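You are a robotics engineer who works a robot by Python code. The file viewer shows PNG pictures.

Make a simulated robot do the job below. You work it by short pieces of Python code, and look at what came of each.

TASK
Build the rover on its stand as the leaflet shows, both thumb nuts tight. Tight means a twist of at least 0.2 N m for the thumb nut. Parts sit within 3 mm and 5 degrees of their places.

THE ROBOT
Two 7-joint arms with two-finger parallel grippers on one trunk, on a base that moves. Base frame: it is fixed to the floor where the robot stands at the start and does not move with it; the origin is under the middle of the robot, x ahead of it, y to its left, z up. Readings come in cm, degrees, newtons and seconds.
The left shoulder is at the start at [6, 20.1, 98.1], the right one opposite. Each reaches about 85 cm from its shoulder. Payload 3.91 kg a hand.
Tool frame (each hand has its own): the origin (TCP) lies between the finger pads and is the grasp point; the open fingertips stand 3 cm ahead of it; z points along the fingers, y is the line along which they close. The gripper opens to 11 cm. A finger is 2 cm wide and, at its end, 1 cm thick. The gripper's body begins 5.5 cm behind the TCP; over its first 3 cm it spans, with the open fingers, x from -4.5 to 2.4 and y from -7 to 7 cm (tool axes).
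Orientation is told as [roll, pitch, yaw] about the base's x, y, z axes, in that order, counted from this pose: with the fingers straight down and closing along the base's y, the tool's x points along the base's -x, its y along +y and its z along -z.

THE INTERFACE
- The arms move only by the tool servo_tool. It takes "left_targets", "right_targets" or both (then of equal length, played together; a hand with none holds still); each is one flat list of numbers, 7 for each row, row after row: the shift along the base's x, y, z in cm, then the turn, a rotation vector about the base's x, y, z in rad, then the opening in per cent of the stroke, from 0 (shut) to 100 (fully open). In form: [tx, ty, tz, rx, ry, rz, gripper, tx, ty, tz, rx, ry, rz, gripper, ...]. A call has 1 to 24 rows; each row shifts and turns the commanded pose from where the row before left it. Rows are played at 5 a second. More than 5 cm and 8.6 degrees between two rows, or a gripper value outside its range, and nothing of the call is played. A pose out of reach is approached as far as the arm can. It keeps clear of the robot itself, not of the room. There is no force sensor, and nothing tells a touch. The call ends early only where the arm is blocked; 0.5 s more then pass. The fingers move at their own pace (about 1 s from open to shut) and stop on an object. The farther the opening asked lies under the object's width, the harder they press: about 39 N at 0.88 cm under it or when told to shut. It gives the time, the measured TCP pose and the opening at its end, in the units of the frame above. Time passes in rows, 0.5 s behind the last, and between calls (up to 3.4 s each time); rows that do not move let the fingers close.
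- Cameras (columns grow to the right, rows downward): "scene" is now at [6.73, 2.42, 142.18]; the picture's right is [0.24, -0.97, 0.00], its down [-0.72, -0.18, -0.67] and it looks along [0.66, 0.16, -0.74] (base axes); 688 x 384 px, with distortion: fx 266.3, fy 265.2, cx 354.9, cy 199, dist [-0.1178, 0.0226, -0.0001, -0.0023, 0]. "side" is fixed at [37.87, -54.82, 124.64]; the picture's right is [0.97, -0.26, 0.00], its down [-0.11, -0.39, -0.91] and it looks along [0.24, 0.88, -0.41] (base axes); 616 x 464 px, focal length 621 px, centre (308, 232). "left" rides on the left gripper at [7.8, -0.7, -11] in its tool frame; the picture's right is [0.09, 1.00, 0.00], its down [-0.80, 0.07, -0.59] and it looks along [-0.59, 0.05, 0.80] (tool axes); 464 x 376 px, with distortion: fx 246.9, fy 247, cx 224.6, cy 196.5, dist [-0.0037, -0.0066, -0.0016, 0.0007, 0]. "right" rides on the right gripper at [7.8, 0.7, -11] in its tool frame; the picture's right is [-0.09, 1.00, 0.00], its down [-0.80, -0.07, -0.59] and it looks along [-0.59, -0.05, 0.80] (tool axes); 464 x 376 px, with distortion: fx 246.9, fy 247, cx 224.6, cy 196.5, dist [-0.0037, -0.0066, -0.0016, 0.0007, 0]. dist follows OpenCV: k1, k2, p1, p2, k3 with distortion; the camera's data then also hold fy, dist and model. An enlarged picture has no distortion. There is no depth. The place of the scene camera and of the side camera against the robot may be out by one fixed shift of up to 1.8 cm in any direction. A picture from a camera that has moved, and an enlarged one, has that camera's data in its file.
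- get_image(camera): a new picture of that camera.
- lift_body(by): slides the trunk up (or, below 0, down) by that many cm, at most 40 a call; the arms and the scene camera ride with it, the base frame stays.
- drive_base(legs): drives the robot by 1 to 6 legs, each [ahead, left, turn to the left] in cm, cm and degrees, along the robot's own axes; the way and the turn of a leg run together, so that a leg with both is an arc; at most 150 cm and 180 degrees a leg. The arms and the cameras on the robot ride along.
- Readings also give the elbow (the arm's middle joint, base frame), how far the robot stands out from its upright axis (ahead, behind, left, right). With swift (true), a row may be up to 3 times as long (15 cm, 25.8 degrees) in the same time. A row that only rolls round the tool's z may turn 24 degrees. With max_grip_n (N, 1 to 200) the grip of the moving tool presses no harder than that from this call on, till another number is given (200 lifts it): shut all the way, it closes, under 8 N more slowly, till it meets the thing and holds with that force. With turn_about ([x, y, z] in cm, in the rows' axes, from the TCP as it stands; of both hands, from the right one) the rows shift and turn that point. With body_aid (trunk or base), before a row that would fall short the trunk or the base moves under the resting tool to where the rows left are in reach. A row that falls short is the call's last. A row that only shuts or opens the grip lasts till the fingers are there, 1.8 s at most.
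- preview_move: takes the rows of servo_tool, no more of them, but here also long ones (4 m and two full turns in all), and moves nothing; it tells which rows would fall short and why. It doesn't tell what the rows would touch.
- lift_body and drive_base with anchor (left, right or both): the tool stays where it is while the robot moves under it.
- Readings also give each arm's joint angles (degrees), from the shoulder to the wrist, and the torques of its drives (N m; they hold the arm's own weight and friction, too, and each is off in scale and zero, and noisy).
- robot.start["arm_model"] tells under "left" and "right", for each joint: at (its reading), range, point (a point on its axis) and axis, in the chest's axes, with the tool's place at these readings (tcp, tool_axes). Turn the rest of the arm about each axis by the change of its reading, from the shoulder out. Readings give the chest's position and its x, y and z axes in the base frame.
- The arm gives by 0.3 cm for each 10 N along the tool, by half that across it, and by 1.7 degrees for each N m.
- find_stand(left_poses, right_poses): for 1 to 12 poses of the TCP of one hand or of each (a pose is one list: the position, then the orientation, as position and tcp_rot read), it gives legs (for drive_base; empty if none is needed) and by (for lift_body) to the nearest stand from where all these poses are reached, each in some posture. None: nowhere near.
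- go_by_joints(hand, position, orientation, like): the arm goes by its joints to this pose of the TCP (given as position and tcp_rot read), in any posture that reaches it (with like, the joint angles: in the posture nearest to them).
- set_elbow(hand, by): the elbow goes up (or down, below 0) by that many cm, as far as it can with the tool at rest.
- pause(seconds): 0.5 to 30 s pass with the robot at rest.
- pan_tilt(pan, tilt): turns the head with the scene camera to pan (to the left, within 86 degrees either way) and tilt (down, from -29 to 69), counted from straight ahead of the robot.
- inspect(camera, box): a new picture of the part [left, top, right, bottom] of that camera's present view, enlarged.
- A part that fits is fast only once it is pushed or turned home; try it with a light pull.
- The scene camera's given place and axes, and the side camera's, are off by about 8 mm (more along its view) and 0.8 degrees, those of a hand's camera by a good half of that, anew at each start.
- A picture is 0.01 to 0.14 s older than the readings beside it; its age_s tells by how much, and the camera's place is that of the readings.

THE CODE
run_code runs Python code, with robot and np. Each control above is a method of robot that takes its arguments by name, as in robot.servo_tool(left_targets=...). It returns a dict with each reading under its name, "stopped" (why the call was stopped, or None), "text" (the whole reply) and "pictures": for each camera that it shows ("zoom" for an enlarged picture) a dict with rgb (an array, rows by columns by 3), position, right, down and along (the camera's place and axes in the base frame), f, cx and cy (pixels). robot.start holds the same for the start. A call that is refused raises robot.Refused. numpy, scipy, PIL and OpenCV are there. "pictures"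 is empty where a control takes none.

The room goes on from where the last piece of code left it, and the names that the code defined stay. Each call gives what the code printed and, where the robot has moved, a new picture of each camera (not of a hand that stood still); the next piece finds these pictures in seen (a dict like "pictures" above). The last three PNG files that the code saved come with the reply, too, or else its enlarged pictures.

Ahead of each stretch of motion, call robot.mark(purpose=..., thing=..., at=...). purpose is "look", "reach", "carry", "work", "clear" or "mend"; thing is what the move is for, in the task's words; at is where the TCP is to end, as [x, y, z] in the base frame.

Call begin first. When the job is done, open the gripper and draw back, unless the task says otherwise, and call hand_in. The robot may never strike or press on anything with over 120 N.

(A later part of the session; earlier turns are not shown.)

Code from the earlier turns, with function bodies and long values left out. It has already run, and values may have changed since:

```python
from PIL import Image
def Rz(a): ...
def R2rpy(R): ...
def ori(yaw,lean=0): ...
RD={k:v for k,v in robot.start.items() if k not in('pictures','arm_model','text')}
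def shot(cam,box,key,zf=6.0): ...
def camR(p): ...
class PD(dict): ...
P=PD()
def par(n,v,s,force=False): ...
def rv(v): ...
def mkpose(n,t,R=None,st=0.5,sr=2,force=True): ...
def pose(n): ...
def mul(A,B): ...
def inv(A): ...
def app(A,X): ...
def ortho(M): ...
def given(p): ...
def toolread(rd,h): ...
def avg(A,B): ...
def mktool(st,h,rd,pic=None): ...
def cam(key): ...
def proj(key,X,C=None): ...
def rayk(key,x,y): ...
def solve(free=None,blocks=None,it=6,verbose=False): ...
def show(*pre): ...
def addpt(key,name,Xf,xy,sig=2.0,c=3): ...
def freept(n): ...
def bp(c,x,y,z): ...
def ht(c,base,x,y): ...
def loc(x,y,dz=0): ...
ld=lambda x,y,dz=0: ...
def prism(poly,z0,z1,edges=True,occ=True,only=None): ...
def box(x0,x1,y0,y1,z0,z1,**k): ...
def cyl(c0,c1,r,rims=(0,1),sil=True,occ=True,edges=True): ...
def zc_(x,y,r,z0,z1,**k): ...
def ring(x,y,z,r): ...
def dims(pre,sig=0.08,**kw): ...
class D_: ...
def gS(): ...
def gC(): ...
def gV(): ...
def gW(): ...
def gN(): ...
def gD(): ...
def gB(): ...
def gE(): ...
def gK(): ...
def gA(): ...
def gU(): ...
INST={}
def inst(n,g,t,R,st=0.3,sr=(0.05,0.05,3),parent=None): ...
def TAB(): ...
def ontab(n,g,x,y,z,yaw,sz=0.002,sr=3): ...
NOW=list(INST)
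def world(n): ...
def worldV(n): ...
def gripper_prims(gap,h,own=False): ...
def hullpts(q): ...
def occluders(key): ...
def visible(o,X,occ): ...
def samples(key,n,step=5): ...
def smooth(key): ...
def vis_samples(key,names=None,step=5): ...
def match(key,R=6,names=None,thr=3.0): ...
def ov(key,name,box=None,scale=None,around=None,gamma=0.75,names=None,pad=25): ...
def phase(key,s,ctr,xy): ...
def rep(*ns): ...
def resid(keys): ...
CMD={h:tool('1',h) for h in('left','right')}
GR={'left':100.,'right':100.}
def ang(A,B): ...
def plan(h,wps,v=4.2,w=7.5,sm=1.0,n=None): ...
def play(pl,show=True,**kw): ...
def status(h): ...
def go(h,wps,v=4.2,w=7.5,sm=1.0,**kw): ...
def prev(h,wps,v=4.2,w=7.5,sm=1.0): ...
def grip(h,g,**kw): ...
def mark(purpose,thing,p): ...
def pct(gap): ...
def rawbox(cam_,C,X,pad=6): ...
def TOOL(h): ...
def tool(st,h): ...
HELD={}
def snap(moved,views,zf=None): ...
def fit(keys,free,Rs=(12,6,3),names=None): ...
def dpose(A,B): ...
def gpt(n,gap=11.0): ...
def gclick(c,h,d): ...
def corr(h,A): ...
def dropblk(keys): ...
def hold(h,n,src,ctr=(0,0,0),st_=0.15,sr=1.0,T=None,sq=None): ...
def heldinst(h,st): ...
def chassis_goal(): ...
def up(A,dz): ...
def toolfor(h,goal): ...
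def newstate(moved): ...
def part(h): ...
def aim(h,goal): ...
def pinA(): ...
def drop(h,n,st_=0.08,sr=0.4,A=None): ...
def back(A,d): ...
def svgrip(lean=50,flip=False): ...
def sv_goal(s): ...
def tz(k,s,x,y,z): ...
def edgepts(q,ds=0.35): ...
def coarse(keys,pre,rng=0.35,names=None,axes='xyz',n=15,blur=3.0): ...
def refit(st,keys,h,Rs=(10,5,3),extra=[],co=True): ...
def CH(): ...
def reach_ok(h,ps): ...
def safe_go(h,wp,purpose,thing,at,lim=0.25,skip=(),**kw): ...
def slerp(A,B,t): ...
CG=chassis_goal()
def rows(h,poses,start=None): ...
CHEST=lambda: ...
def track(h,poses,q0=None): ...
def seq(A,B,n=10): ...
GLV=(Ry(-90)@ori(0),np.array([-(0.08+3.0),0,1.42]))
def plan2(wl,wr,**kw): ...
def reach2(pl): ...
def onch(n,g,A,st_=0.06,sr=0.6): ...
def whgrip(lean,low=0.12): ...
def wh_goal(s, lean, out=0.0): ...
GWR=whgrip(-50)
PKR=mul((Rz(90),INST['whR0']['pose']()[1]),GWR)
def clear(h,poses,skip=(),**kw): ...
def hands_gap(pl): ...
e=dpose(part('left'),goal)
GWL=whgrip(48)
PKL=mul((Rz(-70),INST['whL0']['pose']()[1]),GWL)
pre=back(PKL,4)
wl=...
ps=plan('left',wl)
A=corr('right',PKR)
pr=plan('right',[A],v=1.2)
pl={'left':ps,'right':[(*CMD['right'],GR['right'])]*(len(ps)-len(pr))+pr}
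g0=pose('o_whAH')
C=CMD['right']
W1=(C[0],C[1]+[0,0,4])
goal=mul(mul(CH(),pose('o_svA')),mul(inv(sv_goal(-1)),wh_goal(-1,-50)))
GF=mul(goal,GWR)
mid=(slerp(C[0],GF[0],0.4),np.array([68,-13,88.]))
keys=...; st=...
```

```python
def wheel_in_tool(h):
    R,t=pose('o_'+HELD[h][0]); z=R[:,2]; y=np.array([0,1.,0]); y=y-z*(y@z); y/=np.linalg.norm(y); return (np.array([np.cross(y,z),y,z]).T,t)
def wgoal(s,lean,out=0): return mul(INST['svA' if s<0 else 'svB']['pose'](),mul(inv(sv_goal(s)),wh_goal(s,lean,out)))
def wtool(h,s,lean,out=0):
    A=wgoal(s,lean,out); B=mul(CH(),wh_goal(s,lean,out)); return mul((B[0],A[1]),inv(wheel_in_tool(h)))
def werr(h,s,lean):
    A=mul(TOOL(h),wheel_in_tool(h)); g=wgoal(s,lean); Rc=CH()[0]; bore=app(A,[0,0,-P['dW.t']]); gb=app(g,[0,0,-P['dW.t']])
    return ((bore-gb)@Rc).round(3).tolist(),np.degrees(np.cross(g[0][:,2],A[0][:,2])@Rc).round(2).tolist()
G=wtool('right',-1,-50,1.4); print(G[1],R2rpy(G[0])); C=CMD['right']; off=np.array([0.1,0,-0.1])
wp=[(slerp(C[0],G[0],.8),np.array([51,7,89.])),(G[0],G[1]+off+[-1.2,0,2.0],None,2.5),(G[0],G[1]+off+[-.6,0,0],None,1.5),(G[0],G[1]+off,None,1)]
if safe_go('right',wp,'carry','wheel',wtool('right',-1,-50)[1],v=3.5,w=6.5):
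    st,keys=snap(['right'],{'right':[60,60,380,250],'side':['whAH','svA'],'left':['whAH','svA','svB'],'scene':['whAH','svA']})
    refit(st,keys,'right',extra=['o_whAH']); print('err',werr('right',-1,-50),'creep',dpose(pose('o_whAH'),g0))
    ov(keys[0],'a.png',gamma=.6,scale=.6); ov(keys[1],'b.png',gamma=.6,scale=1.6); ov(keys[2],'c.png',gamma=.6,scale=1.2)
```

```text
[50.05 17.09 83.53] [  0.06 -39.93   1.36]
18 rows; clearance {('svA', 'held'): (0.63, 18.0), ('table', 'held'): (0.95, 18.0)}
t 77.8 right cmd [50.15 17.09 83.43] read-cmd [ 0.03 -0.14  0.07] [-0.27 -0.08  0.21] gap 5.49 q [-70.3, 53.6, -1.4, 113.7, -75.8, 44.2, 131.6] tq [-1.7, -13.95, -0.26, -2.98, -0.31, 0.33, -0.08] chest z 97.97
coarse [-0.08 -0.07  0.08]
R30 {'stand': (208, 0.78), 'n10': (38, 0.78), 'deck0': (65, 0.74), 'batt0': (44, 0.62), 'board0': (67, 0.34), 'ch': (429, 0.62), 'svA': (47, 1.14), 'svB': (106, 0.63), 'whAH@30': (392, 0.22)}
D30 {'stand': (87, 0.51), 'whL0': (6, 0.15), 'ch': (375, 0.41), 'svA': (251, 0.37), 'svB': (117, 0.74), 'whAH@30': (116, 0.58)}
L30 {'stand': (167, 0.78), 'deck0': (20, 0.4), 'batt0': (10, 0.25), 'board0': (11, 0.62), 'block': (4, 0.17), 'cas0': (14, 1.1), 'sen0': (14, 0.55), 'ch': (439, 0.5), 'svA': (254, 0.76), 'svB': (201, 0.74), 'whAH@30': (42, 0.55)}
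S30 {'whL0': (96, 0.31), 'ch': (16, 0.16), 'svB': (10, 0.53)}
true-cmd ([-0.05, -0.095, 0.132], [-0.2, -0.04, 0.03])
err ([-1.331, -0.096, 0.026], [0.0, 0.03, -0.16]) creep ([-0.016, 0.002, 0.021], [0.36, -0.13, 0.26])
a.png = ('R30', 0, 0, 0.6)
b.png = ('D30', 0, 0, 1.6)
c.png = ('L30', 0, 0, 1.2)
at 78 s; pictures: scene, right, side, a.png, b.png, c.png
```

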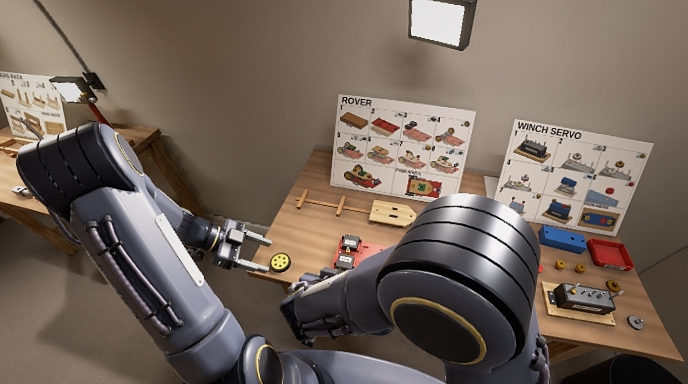

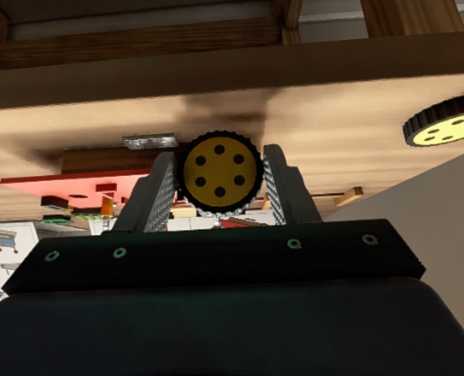

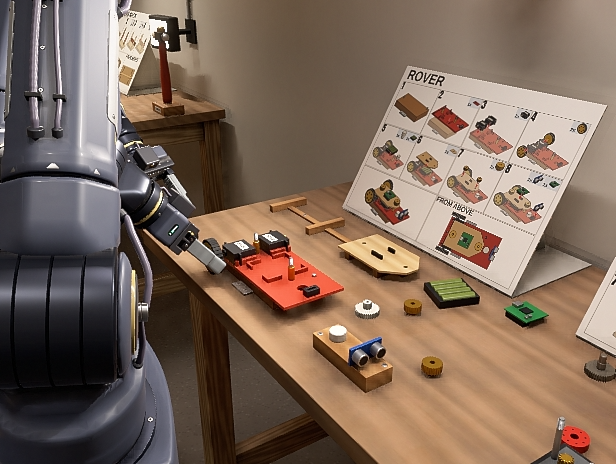

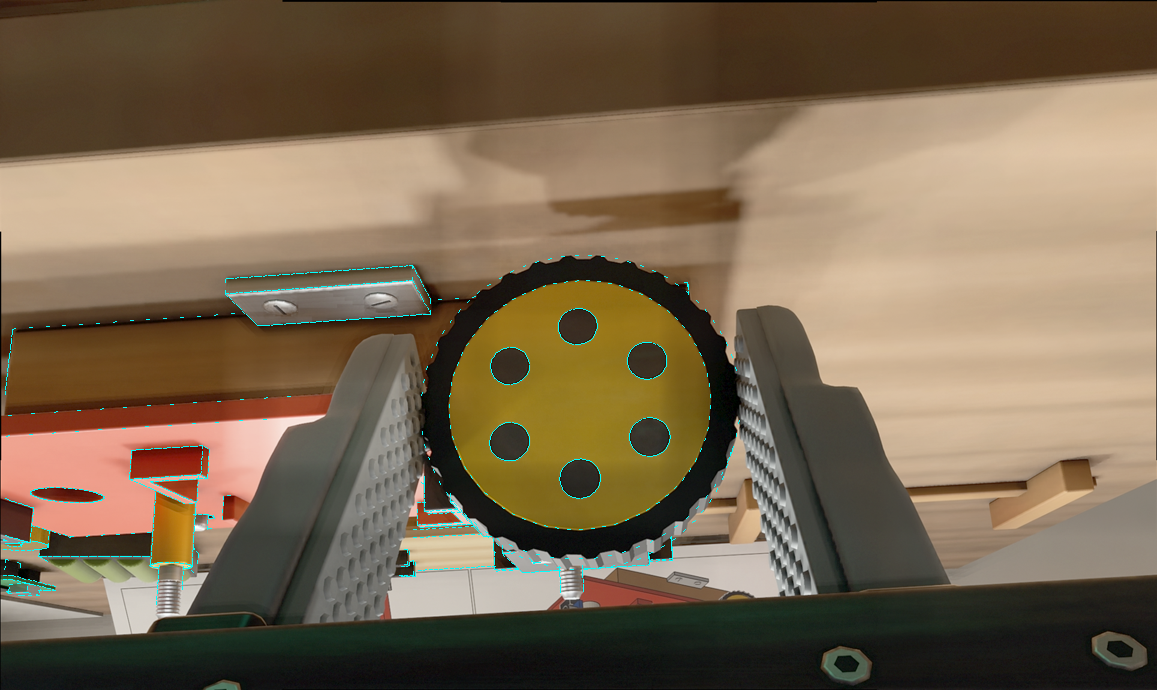

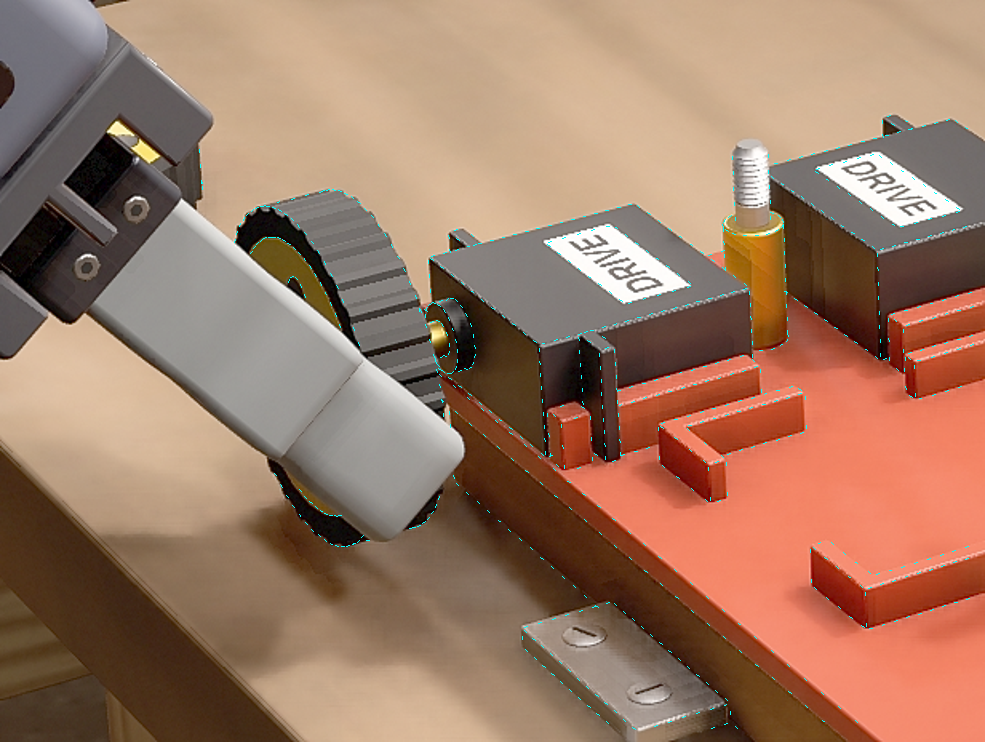

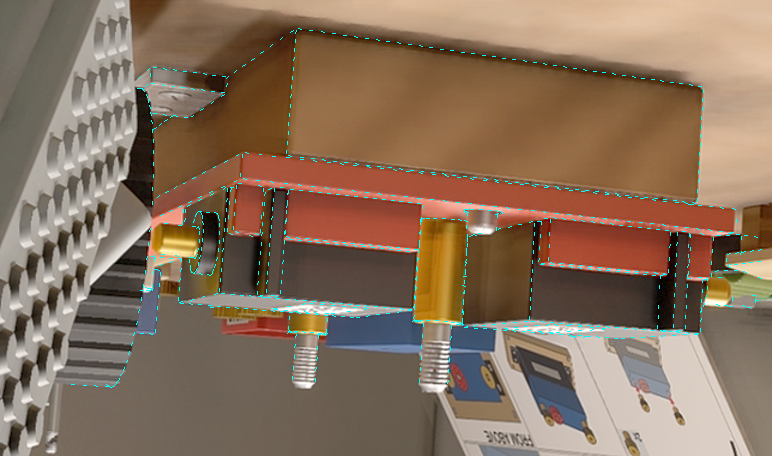

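```python
def wstep(h,s,lean,out,v=0.5):
    e=np.array(werr(h,s,lean)[0]); Rc=CH()[0]; C=CMD[h]; lat=Rc@np.array([0,-e[1],-e[2]]); ax=Rc@np.array([s*out-e[0],0,0]); n=max(1,int(np.ceil(np.linalg.norm(ax)/v)))
    play({h:[(C[0],C[1]+lat+ax*(i+1)/n,0) for i in range(n)]})
wstep('right',-1,-50,0.95)
st,keys=snap(['right'],{'right':[60,90,330,245],'side':['whAH','svA']})
refit(st,keys,'right'); e=werr('right',-1,-50); print('err',e)
if np.hypot(*e[0][1:])<0.07:
    mark('work','wheel',wtool('right',-1,-50)[1]); wstep('right',-1,-50,0.3,v=.25)
    st,keys=snap(['right'],{'right':[60,90,330,245],'side':['whAH','svA'],'left':['whAH','svA','svB']})
    refit(st,keys,'right',extra=['o_whAH','o_ch.','o_svA.']); print('err',werr('right',-1,-50),'creep',dpose(pose('o_whAH'),g0)); print('svA',dpose(pose('o_svA'),sv_goal(-1)),'ch',dpose(CH(),CG))
    ov(keys[2],'c.png',gamma=.6,scale=1.6)
```

```text
t 78.3 right cmd [50.53 17.19 83.41] read-cmd [-0.06 -0.02 -0.17] [-0.35  0.02  0.25] gap 5.49 q [-70.0, 54.0, -1.7, 113.4, -76.1, 43.9, 131.6] tq [-1.98, -14.22, -0.36, -3.0, -0.41, 0.24, 0.03] chest z 97.96
coarse [ 0.01 -0.13  0.17]
R31 {'stand': (190, 0.64), 'n10': (34, 0.82), 'deck0': (57, 0.81), 'batt0': (46, 0.72), 'board0': (59, 0.34), 'ch': (433, 0.62), 'svA': (50, 0.88), 'svB': (124, 0.67), 'whAH@31': (391, 0.3)}
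D31 {'stand': (91, 0.49), 'ch': (373, 0.38), 'svA': (233, 0.34), 'svB': (120, 0.64), 'whAH@31': (116, 0.6)}
true-cmd ([-0.16, -0.146, 0.011], [-0.26, -0.01, 0.05])
err ([-1.062, -0.049, -0.121], [0.0, 0.06, -0.14])
at 78 s; pictures: scene, side, 1074_zoom.png, 1075_zoom.png, 1076_zoom.png
```

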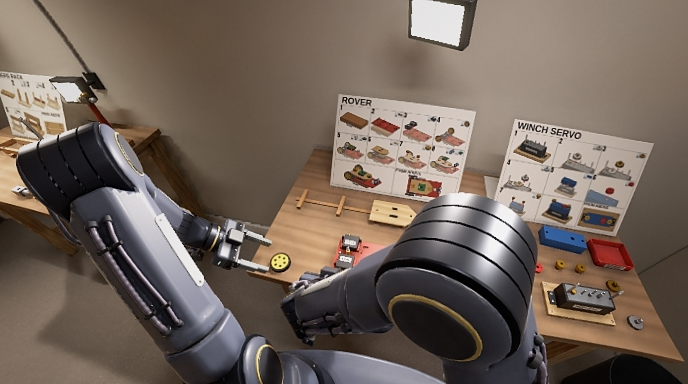

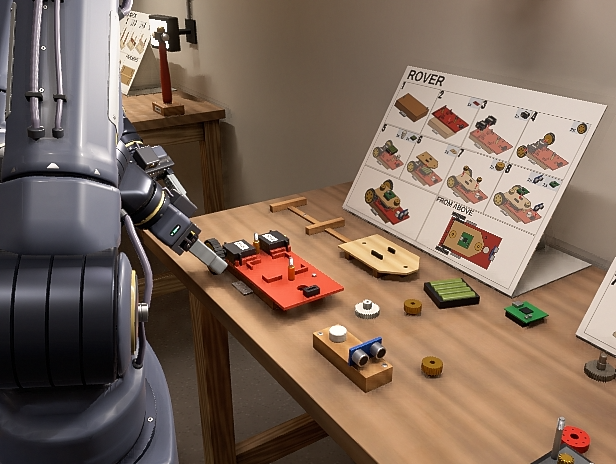

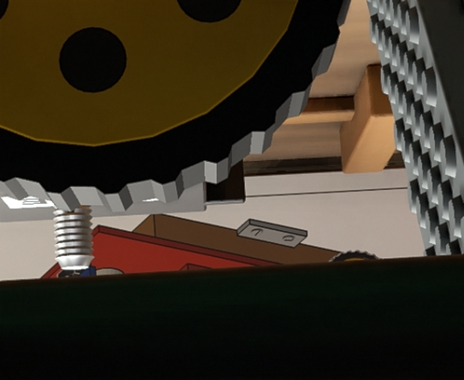

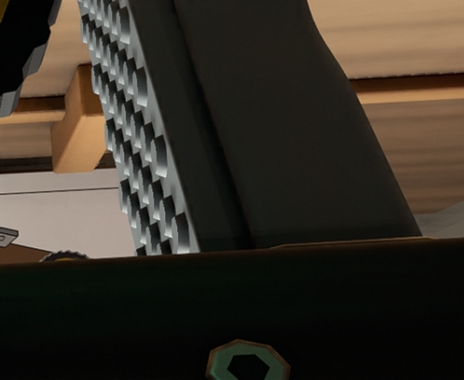

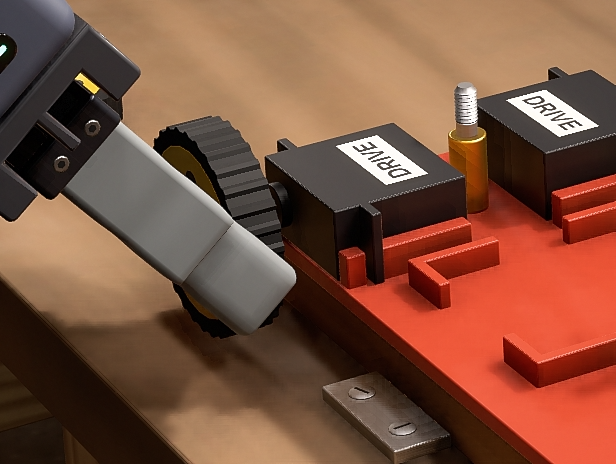

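```python
def tiny(): Image.new('RGB',(8,8)).save('t.png')
wstep('right',-1,-50,0.83)
st,keys=snap(['right'],{'right':[60,90,330,245],'side':['whAH','svA']})
refit(st,keys,'right'); e=werr('right',-1,-50); print('err',e); tiny()
if np.hypot(*e[0][1:])<0.07:
    mark('work','wheel',wtool('right',-1,-50)[1]); wstep('right',-1,-50,0.25,v=.25)
    st,keys=snap(['right'],{'right':[60,90,330,245],'side':['whAH','svA'],'left':['whAH','svA','svB']})
    refit(st,keys,'right',extra=['o_whAH','o_ch.','o_svA.']); print('err',werr('right',-1,-50),'creep',dpose(pose('o_whAH'),g0)); print('svA',dpose(pose('o_svA'),sv_goal(-1)),'ch',dpose(CH(),CG))
    ov(keys[2],'c.png',gamma=.6,scale=1.6)
```

```text
t 78.9 right cmd [50.76 17.24 83.53] read-cmd [-0.1  -0.17 -0.12] [-0.27 -0.18  0.31] gap 5.49 q [-69.6, 53.7, -1.7, 113.1, -76.0, 43.9, 130.9] tq [-1.92, -14.45, -0.07, -2.7, -0.34, 0.32, 0.0] chest z 97.97
coarse [ 0.05 -0.    0.03]
R32 {'stand': (197, 0.75), 'n10': (30, 0.73), 'deck0': (46, 0.32), 'batt0': (53, 0.71), 'board0': (51, 0.4), 'ch': (433, 0.61), 'svA': (44, 0.95), 'svB': (103, 0.47), 'whAH@32': (389, 0.29)}
D32 {'stand': (74, 0.54), 'ch': (376, 0.53), 'svA': (198, 0.45), 'svB': (122, 0.61), 'whAH@32': (110, 0.54)}
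true-cmd ([-0.073, -0.159, -0.0], [-0.26, -0.01, 0.14])
err ([-0.743, -0.01, -0.012], [0.0, 0.06, -0.04])
t 79.6 right cmd [51.25 17.26 83.54] read-cmd [-0.   -0.13 -0.02] [-0.28  0.02  0.01] gap 5.49 q [-69.0, 53.8, -2.0, 112.6, -76.1, 43.6, 130.1] tq [-1.61, -13.98, -0.27, -3.27, -0.4, 0.25, -0.05] chest z 97.97
coarse [-0.06  0.03  0.08]
R33 {'stand': (207, 0.64), 'n10': (23, 0.63), 'deck0': (42, 0.52), 'batt0': (58, 0.48), 'board0': (43, 0.33), 'ch': (422, 0.55), 'svA': (41, 0.34), 'svB': (75, 0.54), 'whAH@33': (387, 0.17)}
D33 {'stand': (63, 0.68), 'ch': (381, 0.37), 'svA': (168, 0.54), 'svB': (125, 0.68), 'whAH@33': (114, 0.51)}
L33 {'stand': (159, 0.49), 'deck0': (20, 0.37), 'batt0': (10, 0.3), 'board0': (12, 0.58), 'ch': (411, 0.49), 'svA': (186, 0.68), 'svB': (198, 0.82), 'whAH@33': (92, 0.47)}
true-cmd ([-0.112, -0.136, 0.062], [-0.25, 0.02, 0.09])
err ([-0.285, 0.013, 0.038], [0.0, 0.1, 0.08]) creep ([-0.022, 0.001, 0.033], [0.1, -0.05, 0.01])
svA ([0.051, 0.003, 0.021], [0.04, 0.05, 0.02]) ch ([0.037, 0.037, 0.056], [-0.0, -0.03, 0.12])
c.png = ('L33', 0, 0, 1.6)
at 80 s; pictures: scene, right, side, t.png, c.png
```

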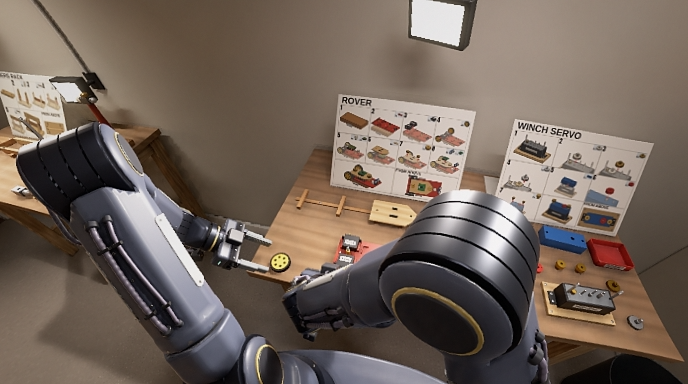

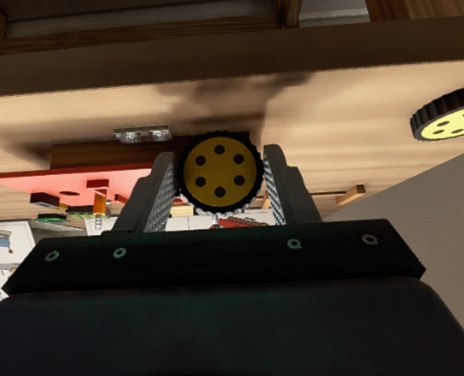

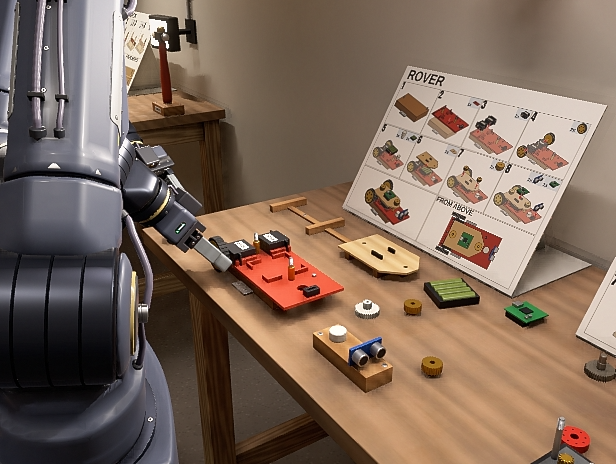

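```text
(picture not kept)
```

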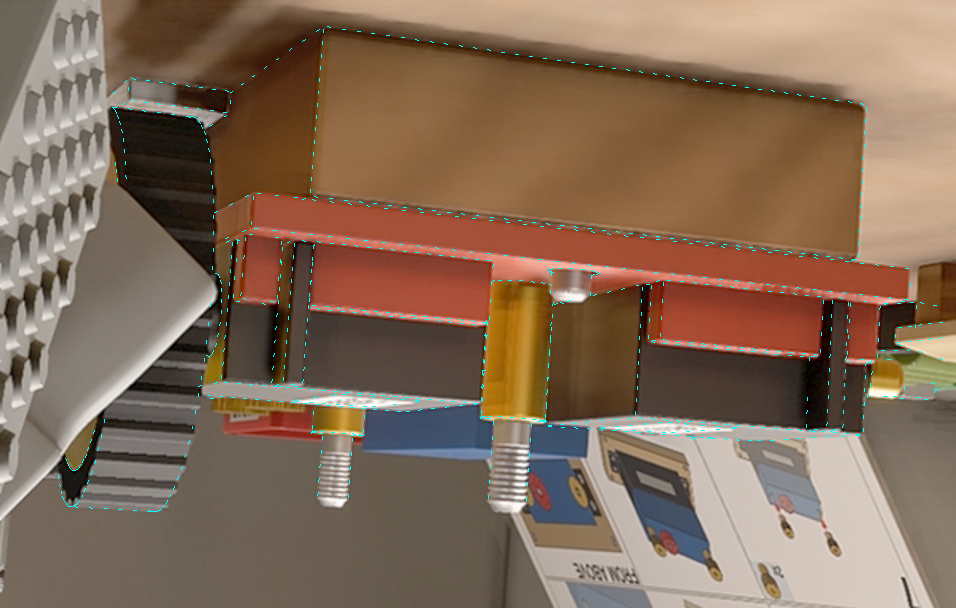

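```python
C=CMD['right']; ax=CH()[0][:,0]
go('right',[(C[0],C[1]+ax*0.68)],v=.25,sm=.5)
def wcheck(h,s,lean,views):
    n=HELD[h][0]; sv='svA' if s<0 else 'svB'
    st,keys=snap([h],views)
    refit(st,keys,h,extra=['o_'+n,'o_ch.','o_'+sv+'.']); print('err',werr(h,s,lean),'creep',dpose(pose('o_'+n),g0)); print(sv,dpose(pose('o_'+sv),sv_goal(s)),'ch',dpose(CH(),CG)); return st,keys
VA={'right':[60,90,330,245],'side':['whAH','ch'],'left':['whAH','svA','svB']}
st,keys=wcheck('right',-1,-50,VA); ov(keys[2],'c.png',gamma=.6,scale=1.6)
```

```text
t 80.7 right cmd [51.93 17.28 83.54] read-cmd [-0.56 -0.08 -0.06] [-0.2   0.22 -0.23] gap 5.49 q [-68.6, 53.9, -2.0, 112.1, -75.6, 43.6, 129.5] tq [-0.48, -15.16, -3.26, -5.02, -1.28, 0.79, -0.15] chest z 98.02
coarse [ 0.05 -0.02  0.1 ]
R34 {'stand': (203, 0.72), 'n10': (24, 0.77), 'deck0': (47, 0.57), 'batt0': (72, 0.52), 'board0': (43, 0.36), 'ch': (428, 0.54), 'svA': (42, 0.33), 'svB': (85, 0.55), 'whAH@34': (386, 0.17)}
D34 {'stand': (124, 0.45), 'deck0': (34, 0.17), 'ch': (854, 0.39), 'svA': (160, 0.51), 'svB': (180, 0.62), 'whAH@34': (116, 0.52)}
L34 {'stand': (159, 0.46), 'deck0': (20, 0.37), 'batt0': (11, 0.3), 'board0': (12, 0.57), 'ch': (402, 0.52), 'svA': (151, 0.83), 'svB': (191, 0.84), 'whAH@34': (106, 0.45)}
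true-cmd ([-0.511, -0.121, 0.06], [-0.24, 0.33, -0.26])
err ([-0.062, 0.007, 0.004], [-0.0, 0.05, -0.35]) creep ([-0.022, -0.0, 0.034], [0.08, -0.13, 0.0])
svA ([0.066, 0.021, 0.02], [-0.02, 0.3, 0.29]) ch ([0.056, 0.037, 0.056], [0.0, 0.0, -0.03])
c.png = ('L34', 0, 0, 1.6)
at 81 s; pictures: scene, side, c.png
```

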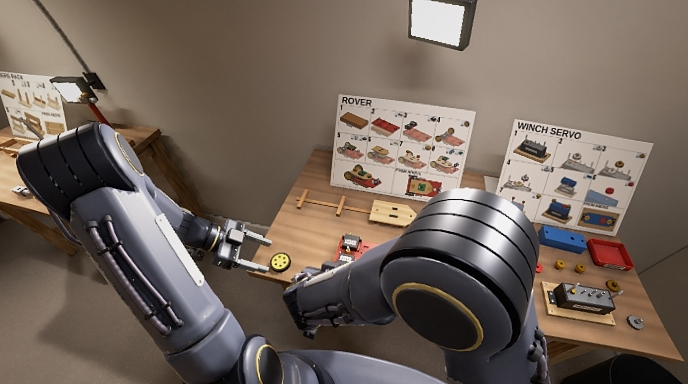

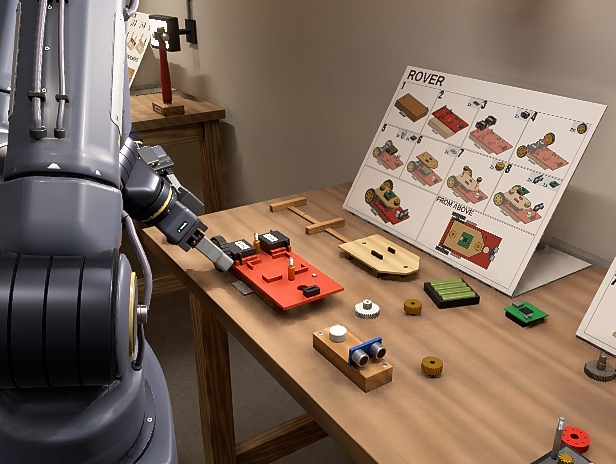

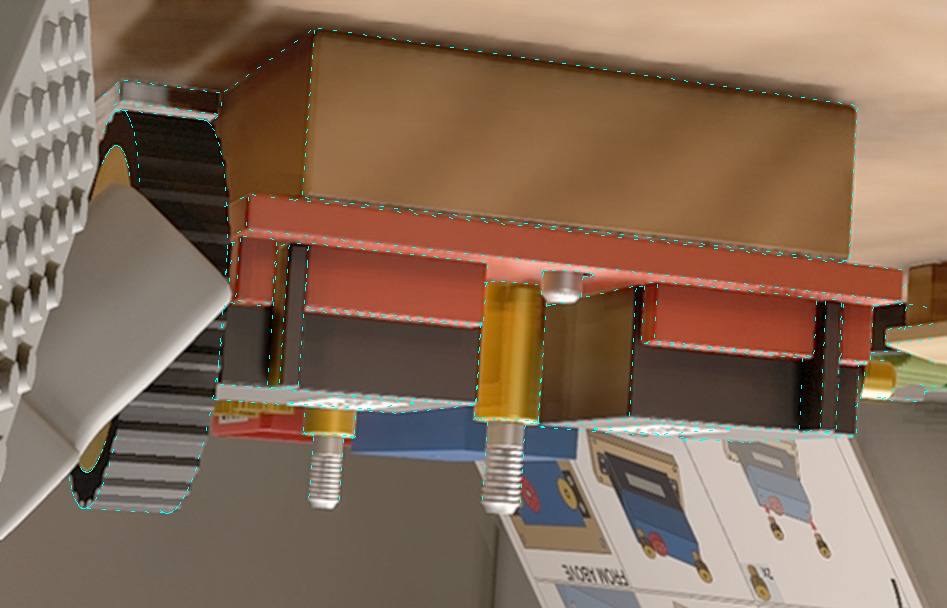

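```python
C=CMD['right']
go('right',[(C[0],C[1]-ax*0.85)],v=.4,sm=.5)
st,keys=wcheck('right',-1,-50,VA); ov(keys[2],'c.png',gamma=.6,scale=1.6)
```

```text
t 81.6 right cmd [51.08 17.26 83.54] read-cmd [ 0.17 -0.02  0.12] [-0.19 -0.18 -0.03] gap 5.49 q [-69.4, 54.0, -2.1, 112.6, -76.2, 43.8, 130.7] tq [-2.83, -14.31, 0.48, -2.87, -0.32, 0.09, 0.0] chest z 98.07
coarse [-0.05 -0.03  0.1 ]
R35 {'stand': (205, 0.67), 'n10': (25, 0.59), 'deck0': (42, 0.63), 'batt0': (64, 0.99), 'board0': (47, 0.38), 'ch': (426, 0.54), 'svA': (41, 0.56), 'svB': (71, 0.5), 'whAH@35': (390, 0.13)}
D35 {'stand': (125, 0.44), 'deck0': (35, 0.19), 'ch': (857, 0.38), 'svA': (112, 1.18), 'svB': (183, 0.67), 'whAH@35': (117, 0.5)}
L35 {'stand': (156, 0.47), 'deck0': (23, 0.3), 'batt0': (12, 0.5), 'board0': (14, 0.5), 'ch': (408, 0.51), 'svA': (157, 0.94), 'svB': (196, 0.72), 'whAH@35': (94, 0.63)}
true-cmd ([0.1, -0.095, 0.045], [-0.18, -0.18, -0.16])
err ([-0.222, 0.047, 0.044], [-0.0, 0.35, -0.33]) creep ([-0.02, -0.001, 0.03], [-0.13, -0.06, -0.16])
svA ([0.095, 0.033, 0.039], [0.07, -0.42, 0.39]) ch ([-0.008, 0.038, 0.055], [0.02, -0.02, 0.2])
c.png = ('L35', 0, 0, 1.6)
at 82 s; pictures: scene, side, c.png
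```

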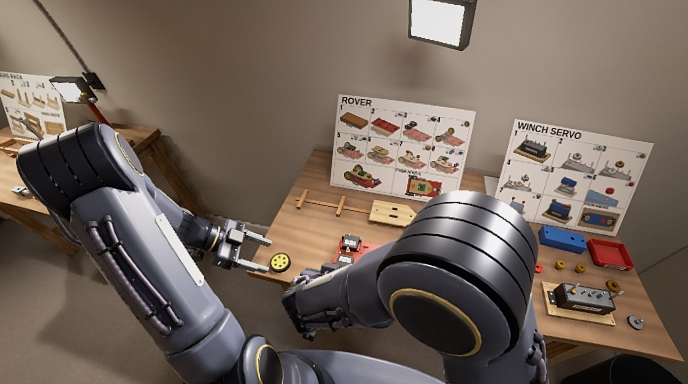

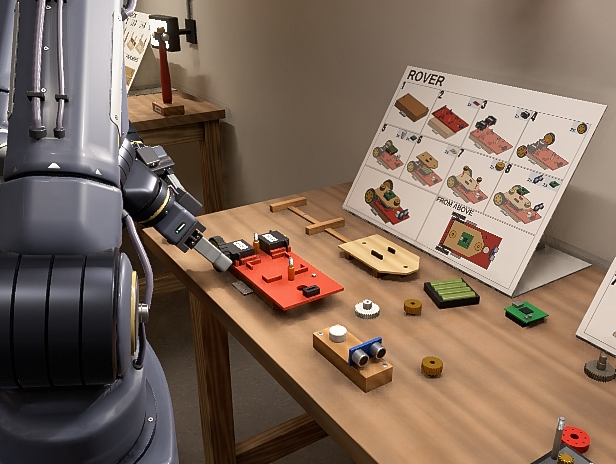

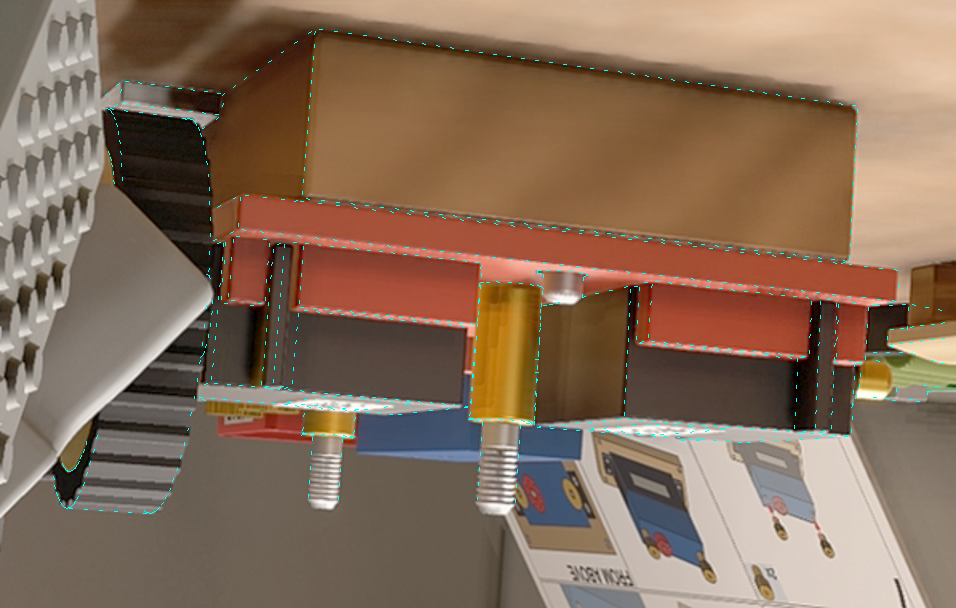

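```python
print(coarse(keys,'o_svA',rng=.25,names=['svA'],axes='xy')); fit(keys,['o_svA.'],Rs=(4,3),names=['svA'])
print('err',werr('right',-1,-50),dpose(pose('o_svA'),sv_goal(-1))); ov(keys[1],'a.png',gamma=.6,around=['svA','whAH@'+st],scale=2)
```

```text
[-0.13  0.02]
R35 {'stand': (205, 0.67), 'n10': (25, 0.59), 'deck0': (42, 0.63), 'batt0': (64, 0.99), 'board0': (47, 0.38), 'ch': (426, 0.54), 'svB': (71, 0.5), 'whAH@35': (390, 0.13), 'svA': (43, 0.49)}
D35 {'stand': (125, 0.44), 'deck0': (35, 0.19), 'ch': (857, 0.38), 'svB': (183, 0.67), 'whAH@35': (117, 0.5), 'svA': (160, 0.44)}
L35 {'stand': (156, 0.47), 'deck0': (23, 0.3), 'batt0': (12, 0.5), 'board0': (14, 0.5), 'ch': (408, 0.51), 'svB': (196, 0.72), 'whAH@35': (94, 0.63), 'svA': (156, 0.62)}
err ([-0.081, 0.011, 0.008], [0.0, -0.08, -0.0]) ([-0.052, 0.046, 0.048], [-0.07, 0.01, 0.07])
a.png = ('D35', 11, 27, 2)
at 82 s; pictures: a.png
```

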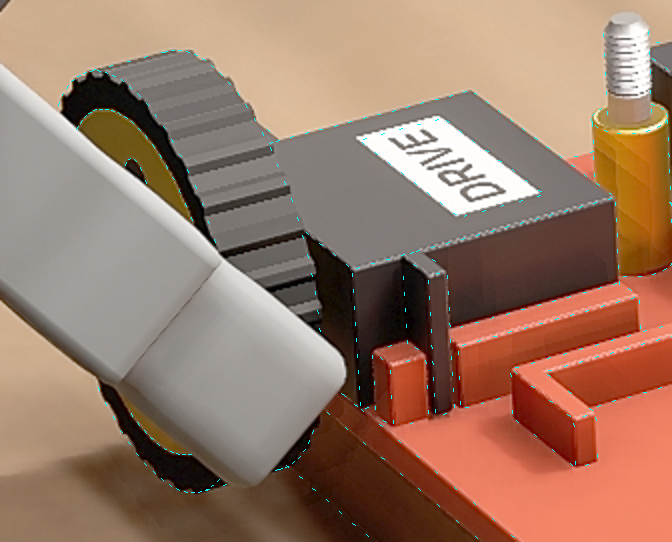

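```python
def SV(n): return lambda:INST[n]['pose']()
B=mul(inv(INST['svA']['pose']()),part('right')); del HELD['right']; inst('whA','wheel',B[1],B[0],0.05,(0.5,0.5,3),SV('svA')); NOW.append('whA')
C=CMD['right']; mark('clear','wheel',back(C,5)[1])
play({'right':[(C[0],C[1]+ax*0.27,0)]*1+[(C[0],C[1]+ax*0.27,pct(7))]*3},show=False,max_grip_n=200)
GB=(ori(90),np.array([0,0,0.3+3])); PKB=mul(INST['batt0']['pose'](),GB); C=CMD['right']
wr=[(C[0],back(C,3.5)[1]+[0,0,1.5],pct(7),2.5),(slerp(C[0],PKB[0],.35),np.array([56,7,93.])),(PKB[0],PKB[1]+[0,0,8],pct(7.6)),(PKB[0],PKB[1]+[0,0,3.0],pct(7.6),2.5)]
ps=plan('right',wr); b=clear('right',ps)
A=corr('left',PKL); pr=plan('left',[(A[0],A[1]+[0,0,0.02])],v=1.2); clear('left',[(R,p+TOOL('left')[1]-CMD['left'][1],g) for R,p,g in pr])
pl={'right':ps,'left':[(*CMD['left'],GR['left'])]*(len(ps)-len(pr))+pr}; tiny()
if reach2(pl) and all(v[0]>.1 for v in b.values()):
    mark('reach','second wheel',PKL[1]); play(pl)
    st,keys=snap(['left','right'],{'left':[100,60,350,250],'side':['svA','whA','ch'],'right':[100,40,400,250]})
    print(coarse(keys[2:],'Tr_'+st)); print(coarse(keys[1:2],'o_svA',rng=.2,axes='x'))
    refit(st,keys,'left',extra=['o_ch.','o_svA.','o_svB.','o_whA.']); print('tool-grasp',dpose(TOOL('left'),PKL)); print('svA',dpose(pose('o_svA'),sv_goal(-1)),'svB',dpose(pose('o_svB'),sv_goal(1)),'ch',dpose(CH(),CG)); print(pose('o_whA')[1]); ov(keys[0],'a.png',scale=.55); ov(keys[1],'b.png',scale=1.2,gamma=.6)
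```

```text
17 rows; clearance {('ch', 'tip'): (0.54, 0.5), ('svA', 'tip'): (0.41, 0.5), ('whA', 'tip'): (0.62, 0.5), ('whA', 'finger'): (0.79, 0.5)}
6 rows; clearance {('whL0', 'tip'): (0.68, 4.0), ('table', 'tip'): (0.11, 6.0), ('whL0', 'finger'): (0.81, 6.0)}
t 86.9 right cmd [79.19 -6.77 84.37] read-cmd [-0.2  -0.14 -0.07] [ 0.14 -0.02  0.26] gap 7.95 q [-1.7, 58.1, 20.8, 63.4, -39.6, 70.7, -40.2] tq [-6.9, -19.17, 3.3, -4.18, -0.09, -0.03, 0.02] chest z 98.02
t 86.9 left cmd [53.23 35.02 80.81] read-cmd [-0.25 -0.02  0.17] [ 0.05  0.51 -0.06] gap 6.99 q [27.6, 28.6, -24.6, 115.1, 46.4, 60.6, -155.3] tq [-1.98, -9.87, 0.87, -2.56, 0.23, 0.7, 0.13] chest z 98.02
[-0.03  0.12  0.21]
[0.01]
coarse [-0.    0.03  0.05]
L36 {'stand': (192, 0.81), 'whL0': (455, 0.48), 'deck0': (119, 0.49), 'batt0': (15, 0.75), 'board0': (5, 0.68), 'cas0': (6, 0.94), 'sen0': (3, 0.56), 'ch': (408, 0.89), 'svA': (129, 0.78), 'svB': (127, 0.69), 'whA': (295, 0.25)}
D36 {'stand': (129, 0.47), 'deck0': (34, 0.2), 'ch': (846, 0.34), 'svA': (103, 0.65), 'svB': (174, 0.62), 'whA': (51, 0.29)}
R36 {'n10': (121, 1.28), 'deck0': (105, 0.19), 'batt0': (213, 0.85), 'board0': (74, 0.35)}
true-cmd ([-0.167, 0.014, 0.213], [0.04, 0.41, -0.02])
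tool-grasp ([-0.108, -0.158, 0.029], [-0.03, 0.25, -0.03])
svA ([0.008, 0.071, -0.008], [0.24, -0.15, -0.01]) svB ([-0.016, 0.052, 0.009], [-0.28, 0.23, -0.22]) ch ([-0.043, 0.044, 0.06], [0.04, 0.03, 0.07])
[0.02 0.96 5.3 ]
a.png = ('L36', 0, 0, 0.55)
b.png = ('D36', 0, 0, 1.2)
at 87 s; pictures: scene, right, left, side, t.png, a.png, b.png
```

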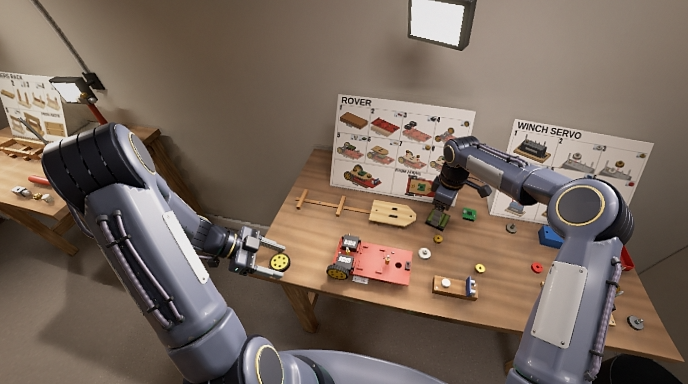

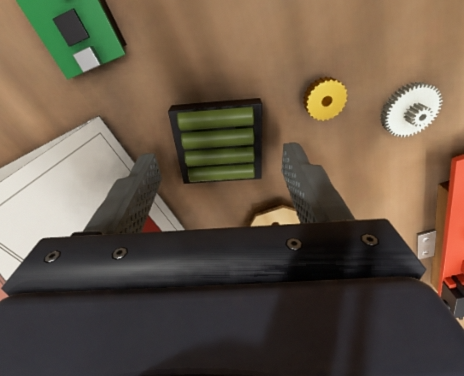

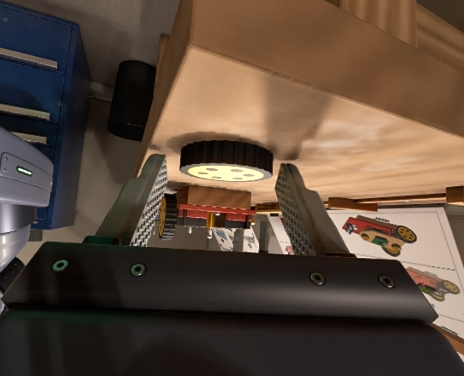

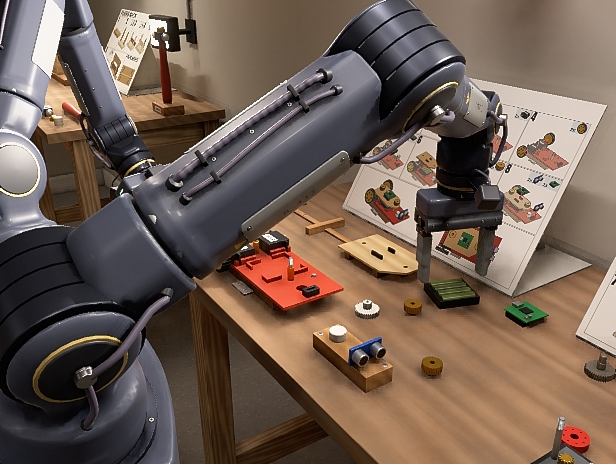

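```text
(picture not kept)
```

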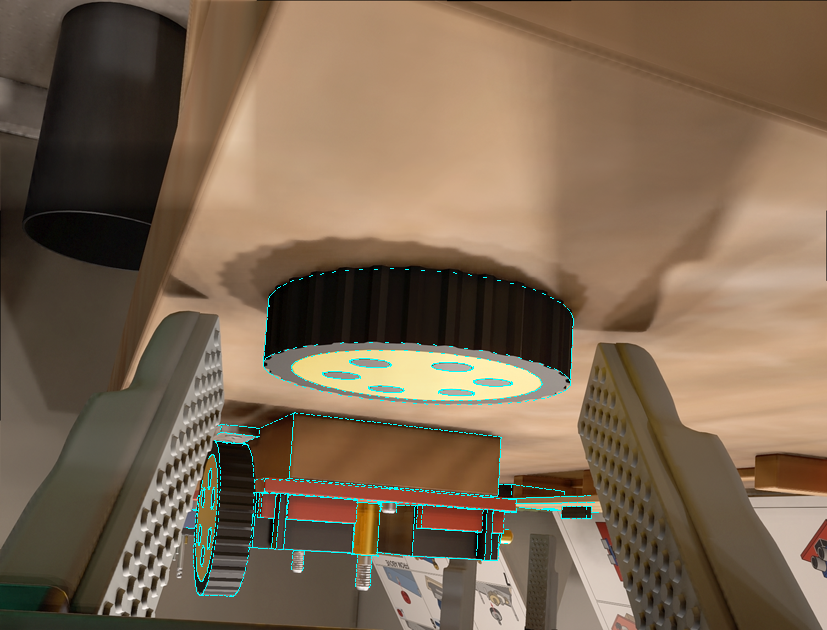

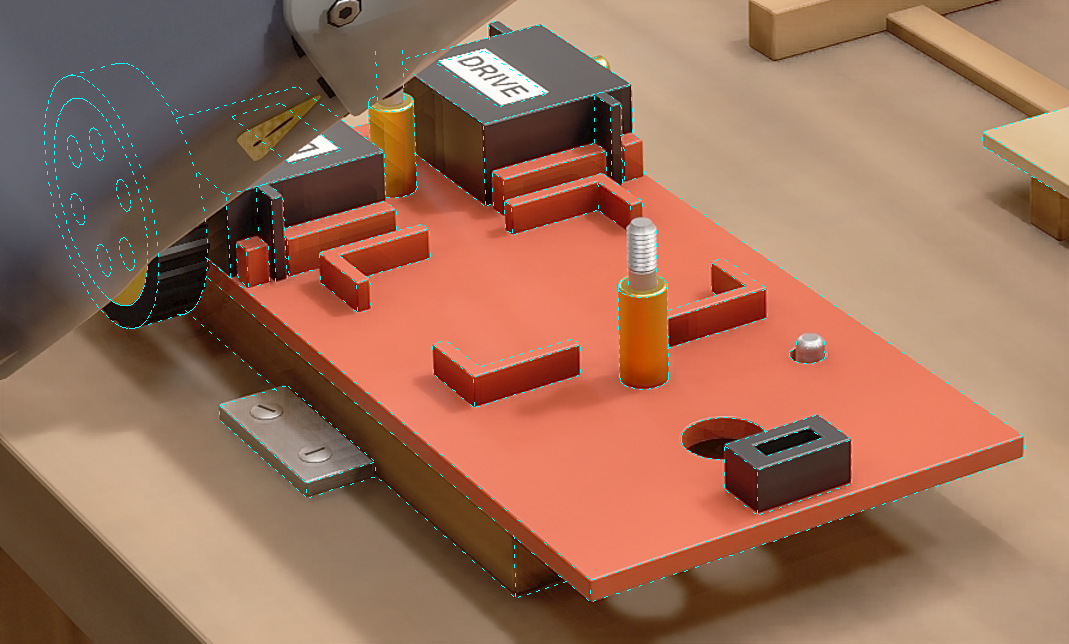

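```python
A=corr('left',PKL); C=CMD['left']
play({'left':[(C[0],A[1],pct(6.3))]},show=False); grip('left',0,max_grip_n=28)
hold('left','whBH','whL0',ctr=(0,0,-.5),sr=1.5,T=PKL)
st,keys=snap(['left'],{'left':[150,100,300,245]})
print(coarse(keys,'Tl_'+st,names=NOW)); fit(keys,['Tl_'+st+'.'],Rs=(8,4,3),names=NOW)
print(coarse(keys,'o_whBH',rng=.25,names=['whBH'])); fit(keys,['o_whBH'],Rs=(10,5,3),names=['whBH']); g0=pose('o_whBH'); show('o_whBH'); rep('whBH@'+st)
C=CMD['left']; G=wtool('left',1,48,1.4); print(G[1],R2rpy(G[0]))
mid=(slerp(C[0],G[0],0.45),np.array([61,30,87.]))
if RD['left_finger_gap']>5.2 and safe_go('left',[(C[0],C[1]+[0,0,3.5],None,1.8),mid],'carry','second wheel',wtool('left',1,48)[1],v=3,w=6,lim=.1):
    st,keys=snap(['left'],{'left':[150,110,300,215]})
    fit(keys,['o_whBH'],Rs=(10,5,3),names=['whBH']); cr=dpose(pose('o_whBH'),g0); print('creep',cr); ov(keys[0],'b.png',gamma=.6,scale=.8,names=['whBH@'+st])
    if RD['left_finger_gap']>5.2 and np.linalg.norm(cr[0])<0.1:
        off=np.array([0.2,0,-0.15]); G=wtool('left',1,48,1.4)
        wp=[(G[0],G[1]+off+[1.5,1,2.5],None,2.5),(G[0],G[1]+off+[.7,0,0],None,1.5),(G[0],G[1]+off,None,1)]
        if safe_go('left',wp,'carry','second wheel',wtool('left',1,48)[1],v=3.5,w=6.5):
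            VB={'left':[100,40,350,250],'side':['whBH','svB'],'scene':['whBH','svB','svA']}
            st,keys=snap(['left'],VB)
            refit(st,keys,'left',extra=['o_whBH','o_svB.']); print('err',werr('left',1,48),'creep',dpose(pose('o_whBH'),g0))
            ov(keys[0],'a.png',gamma=.6,scale=.6); ov(keys[1],'c.png',gamma=.6,scale=2)
```

```text
t 88.5 left cmd [53.34 35.18 80.78] read-cmd [-0.23  0.2   0.03] [-0.14  0.44 -0.16] gap 5.49 q [27.9, 28.9, -24.5, 114.6, 46.3, 61.0, -155.3] tq [-2.34, -9.6, 1.08, -2.3, 0.23, 0.77, 0.15] chest z 98.02
[ 0.02 -0.06  0.16]
L37 {'stand': (146, 0.94), 'deck0': (62, 0.55), 'batt0': (16, 0.93), 'board0': (4, 0.78), 'ch': (419, 0.85), 'svA': (139, 0.9), 'svB': (140, 0.67), 'whA': (29, 1.44)}
[-0.05  0.01 -0.01]
L37 {'stand': (146, 0.94), 'deck0': (62, 0.55), 'batt0': (16, 0.93), 'board0': (4, 0.78), 'ch': (419, 0.85), 'svA': (139, 0.9), 'svB': (140, 0.67), 'whA': (29, 1.44), 'whBH@37': (441, 0.55)}
o_whBH .x=0.182(0.008) .a=-0.047(0.210) .y=0.009(0.003) .b=0.020(0.083) .z=2.323(0.014) .c=0.093(0.166)
whBH@37 [53.714, 33.815, 79.271] [0.08, 0.03, 87.99]
[68.82 17.47 83.52] [ 0.13 41.93  1.26]
13 rows; clearance {('table', 'tip'): (0.1, 0.5), ('table', 'held'): (0.06, 0.5)}
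t 91.6 left cmd [61. 30. 87.] read-cmd [-0.17  0.16  0.12] [-0.22  0.34 -0.16] gap 5.44 q [-17.2, 27.9, -39.9, 103.8, 15.9, 57.1, -65.8] tq [-2.97, -7.91, 0.92, -4.48, 0.19, 0.12, 0.09] chest z 98.16
L38 {'whBH@38': (433, 0.36)}
creep ([0.003, 0.002, -0.0], [0.0, -0.01, -0.01])
b.png = ('L38', 0, 0, 0.8)
14 rows; clearance {('svB', 'tip'): (1.08, 6.5), ('ch', 'held'): (1.07, 7.5), ('svB', 'held'): (0.89, 7.0), ('table', 'held'): (0.89, 14.0)}
t 94.7 left cmd [69.03 17.47 83.36] read-cmd [-0.18  0.11  0.1 ] [-0.25  0.25  0.16] gap 5.44 q [-22.5, 71.5, -42.0, 54.1, 19.3, 106.0, -3.3] tq [-4.82, -14.59, -1.17, -4.83, -0.05, 0.72, 0.13] chest z 98.07
coarse [-0.    0.15 -0.  ]
L39 {'stand': (159, 0.56), 'ch': (605, 0.55), 'svA': (29, 1.34), 'svB': (540, 0.54), 'whBH@39': (421, 0.36)}
D39 {'ch': (458, 0.39), 'svA': (107, 0.73), 'svB': (173, 0.7), 'whA': (5, 0.63), 'whBH@39': (78, 0.93)}
S39 {'stand': (25, 0.65), 'deck0': (88, 0.07), 'ch': (458, 0.38), 'svA': (106, 0.46), 'svB': (135, 0.33), 'whA': (232, 0.38), 'whBH@39': (53, 1.13)}
true-cmd ([-0.146, 0.204, 0.13], [-0.28, 0.26, 0.21])
err ([1.447, 0.174, -0.063], [0.0, -0.24, 0.22]) creep ([-0.013, 0.0, 0.03], [0.08, -0.02, 0.02])
a.png = ('L39', 0, 0, 0.6)
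c.png = ('D39', 0, 0, 2)
at 95 s; pictures: scene, right, left, side, b.png, a.png, c.png
```

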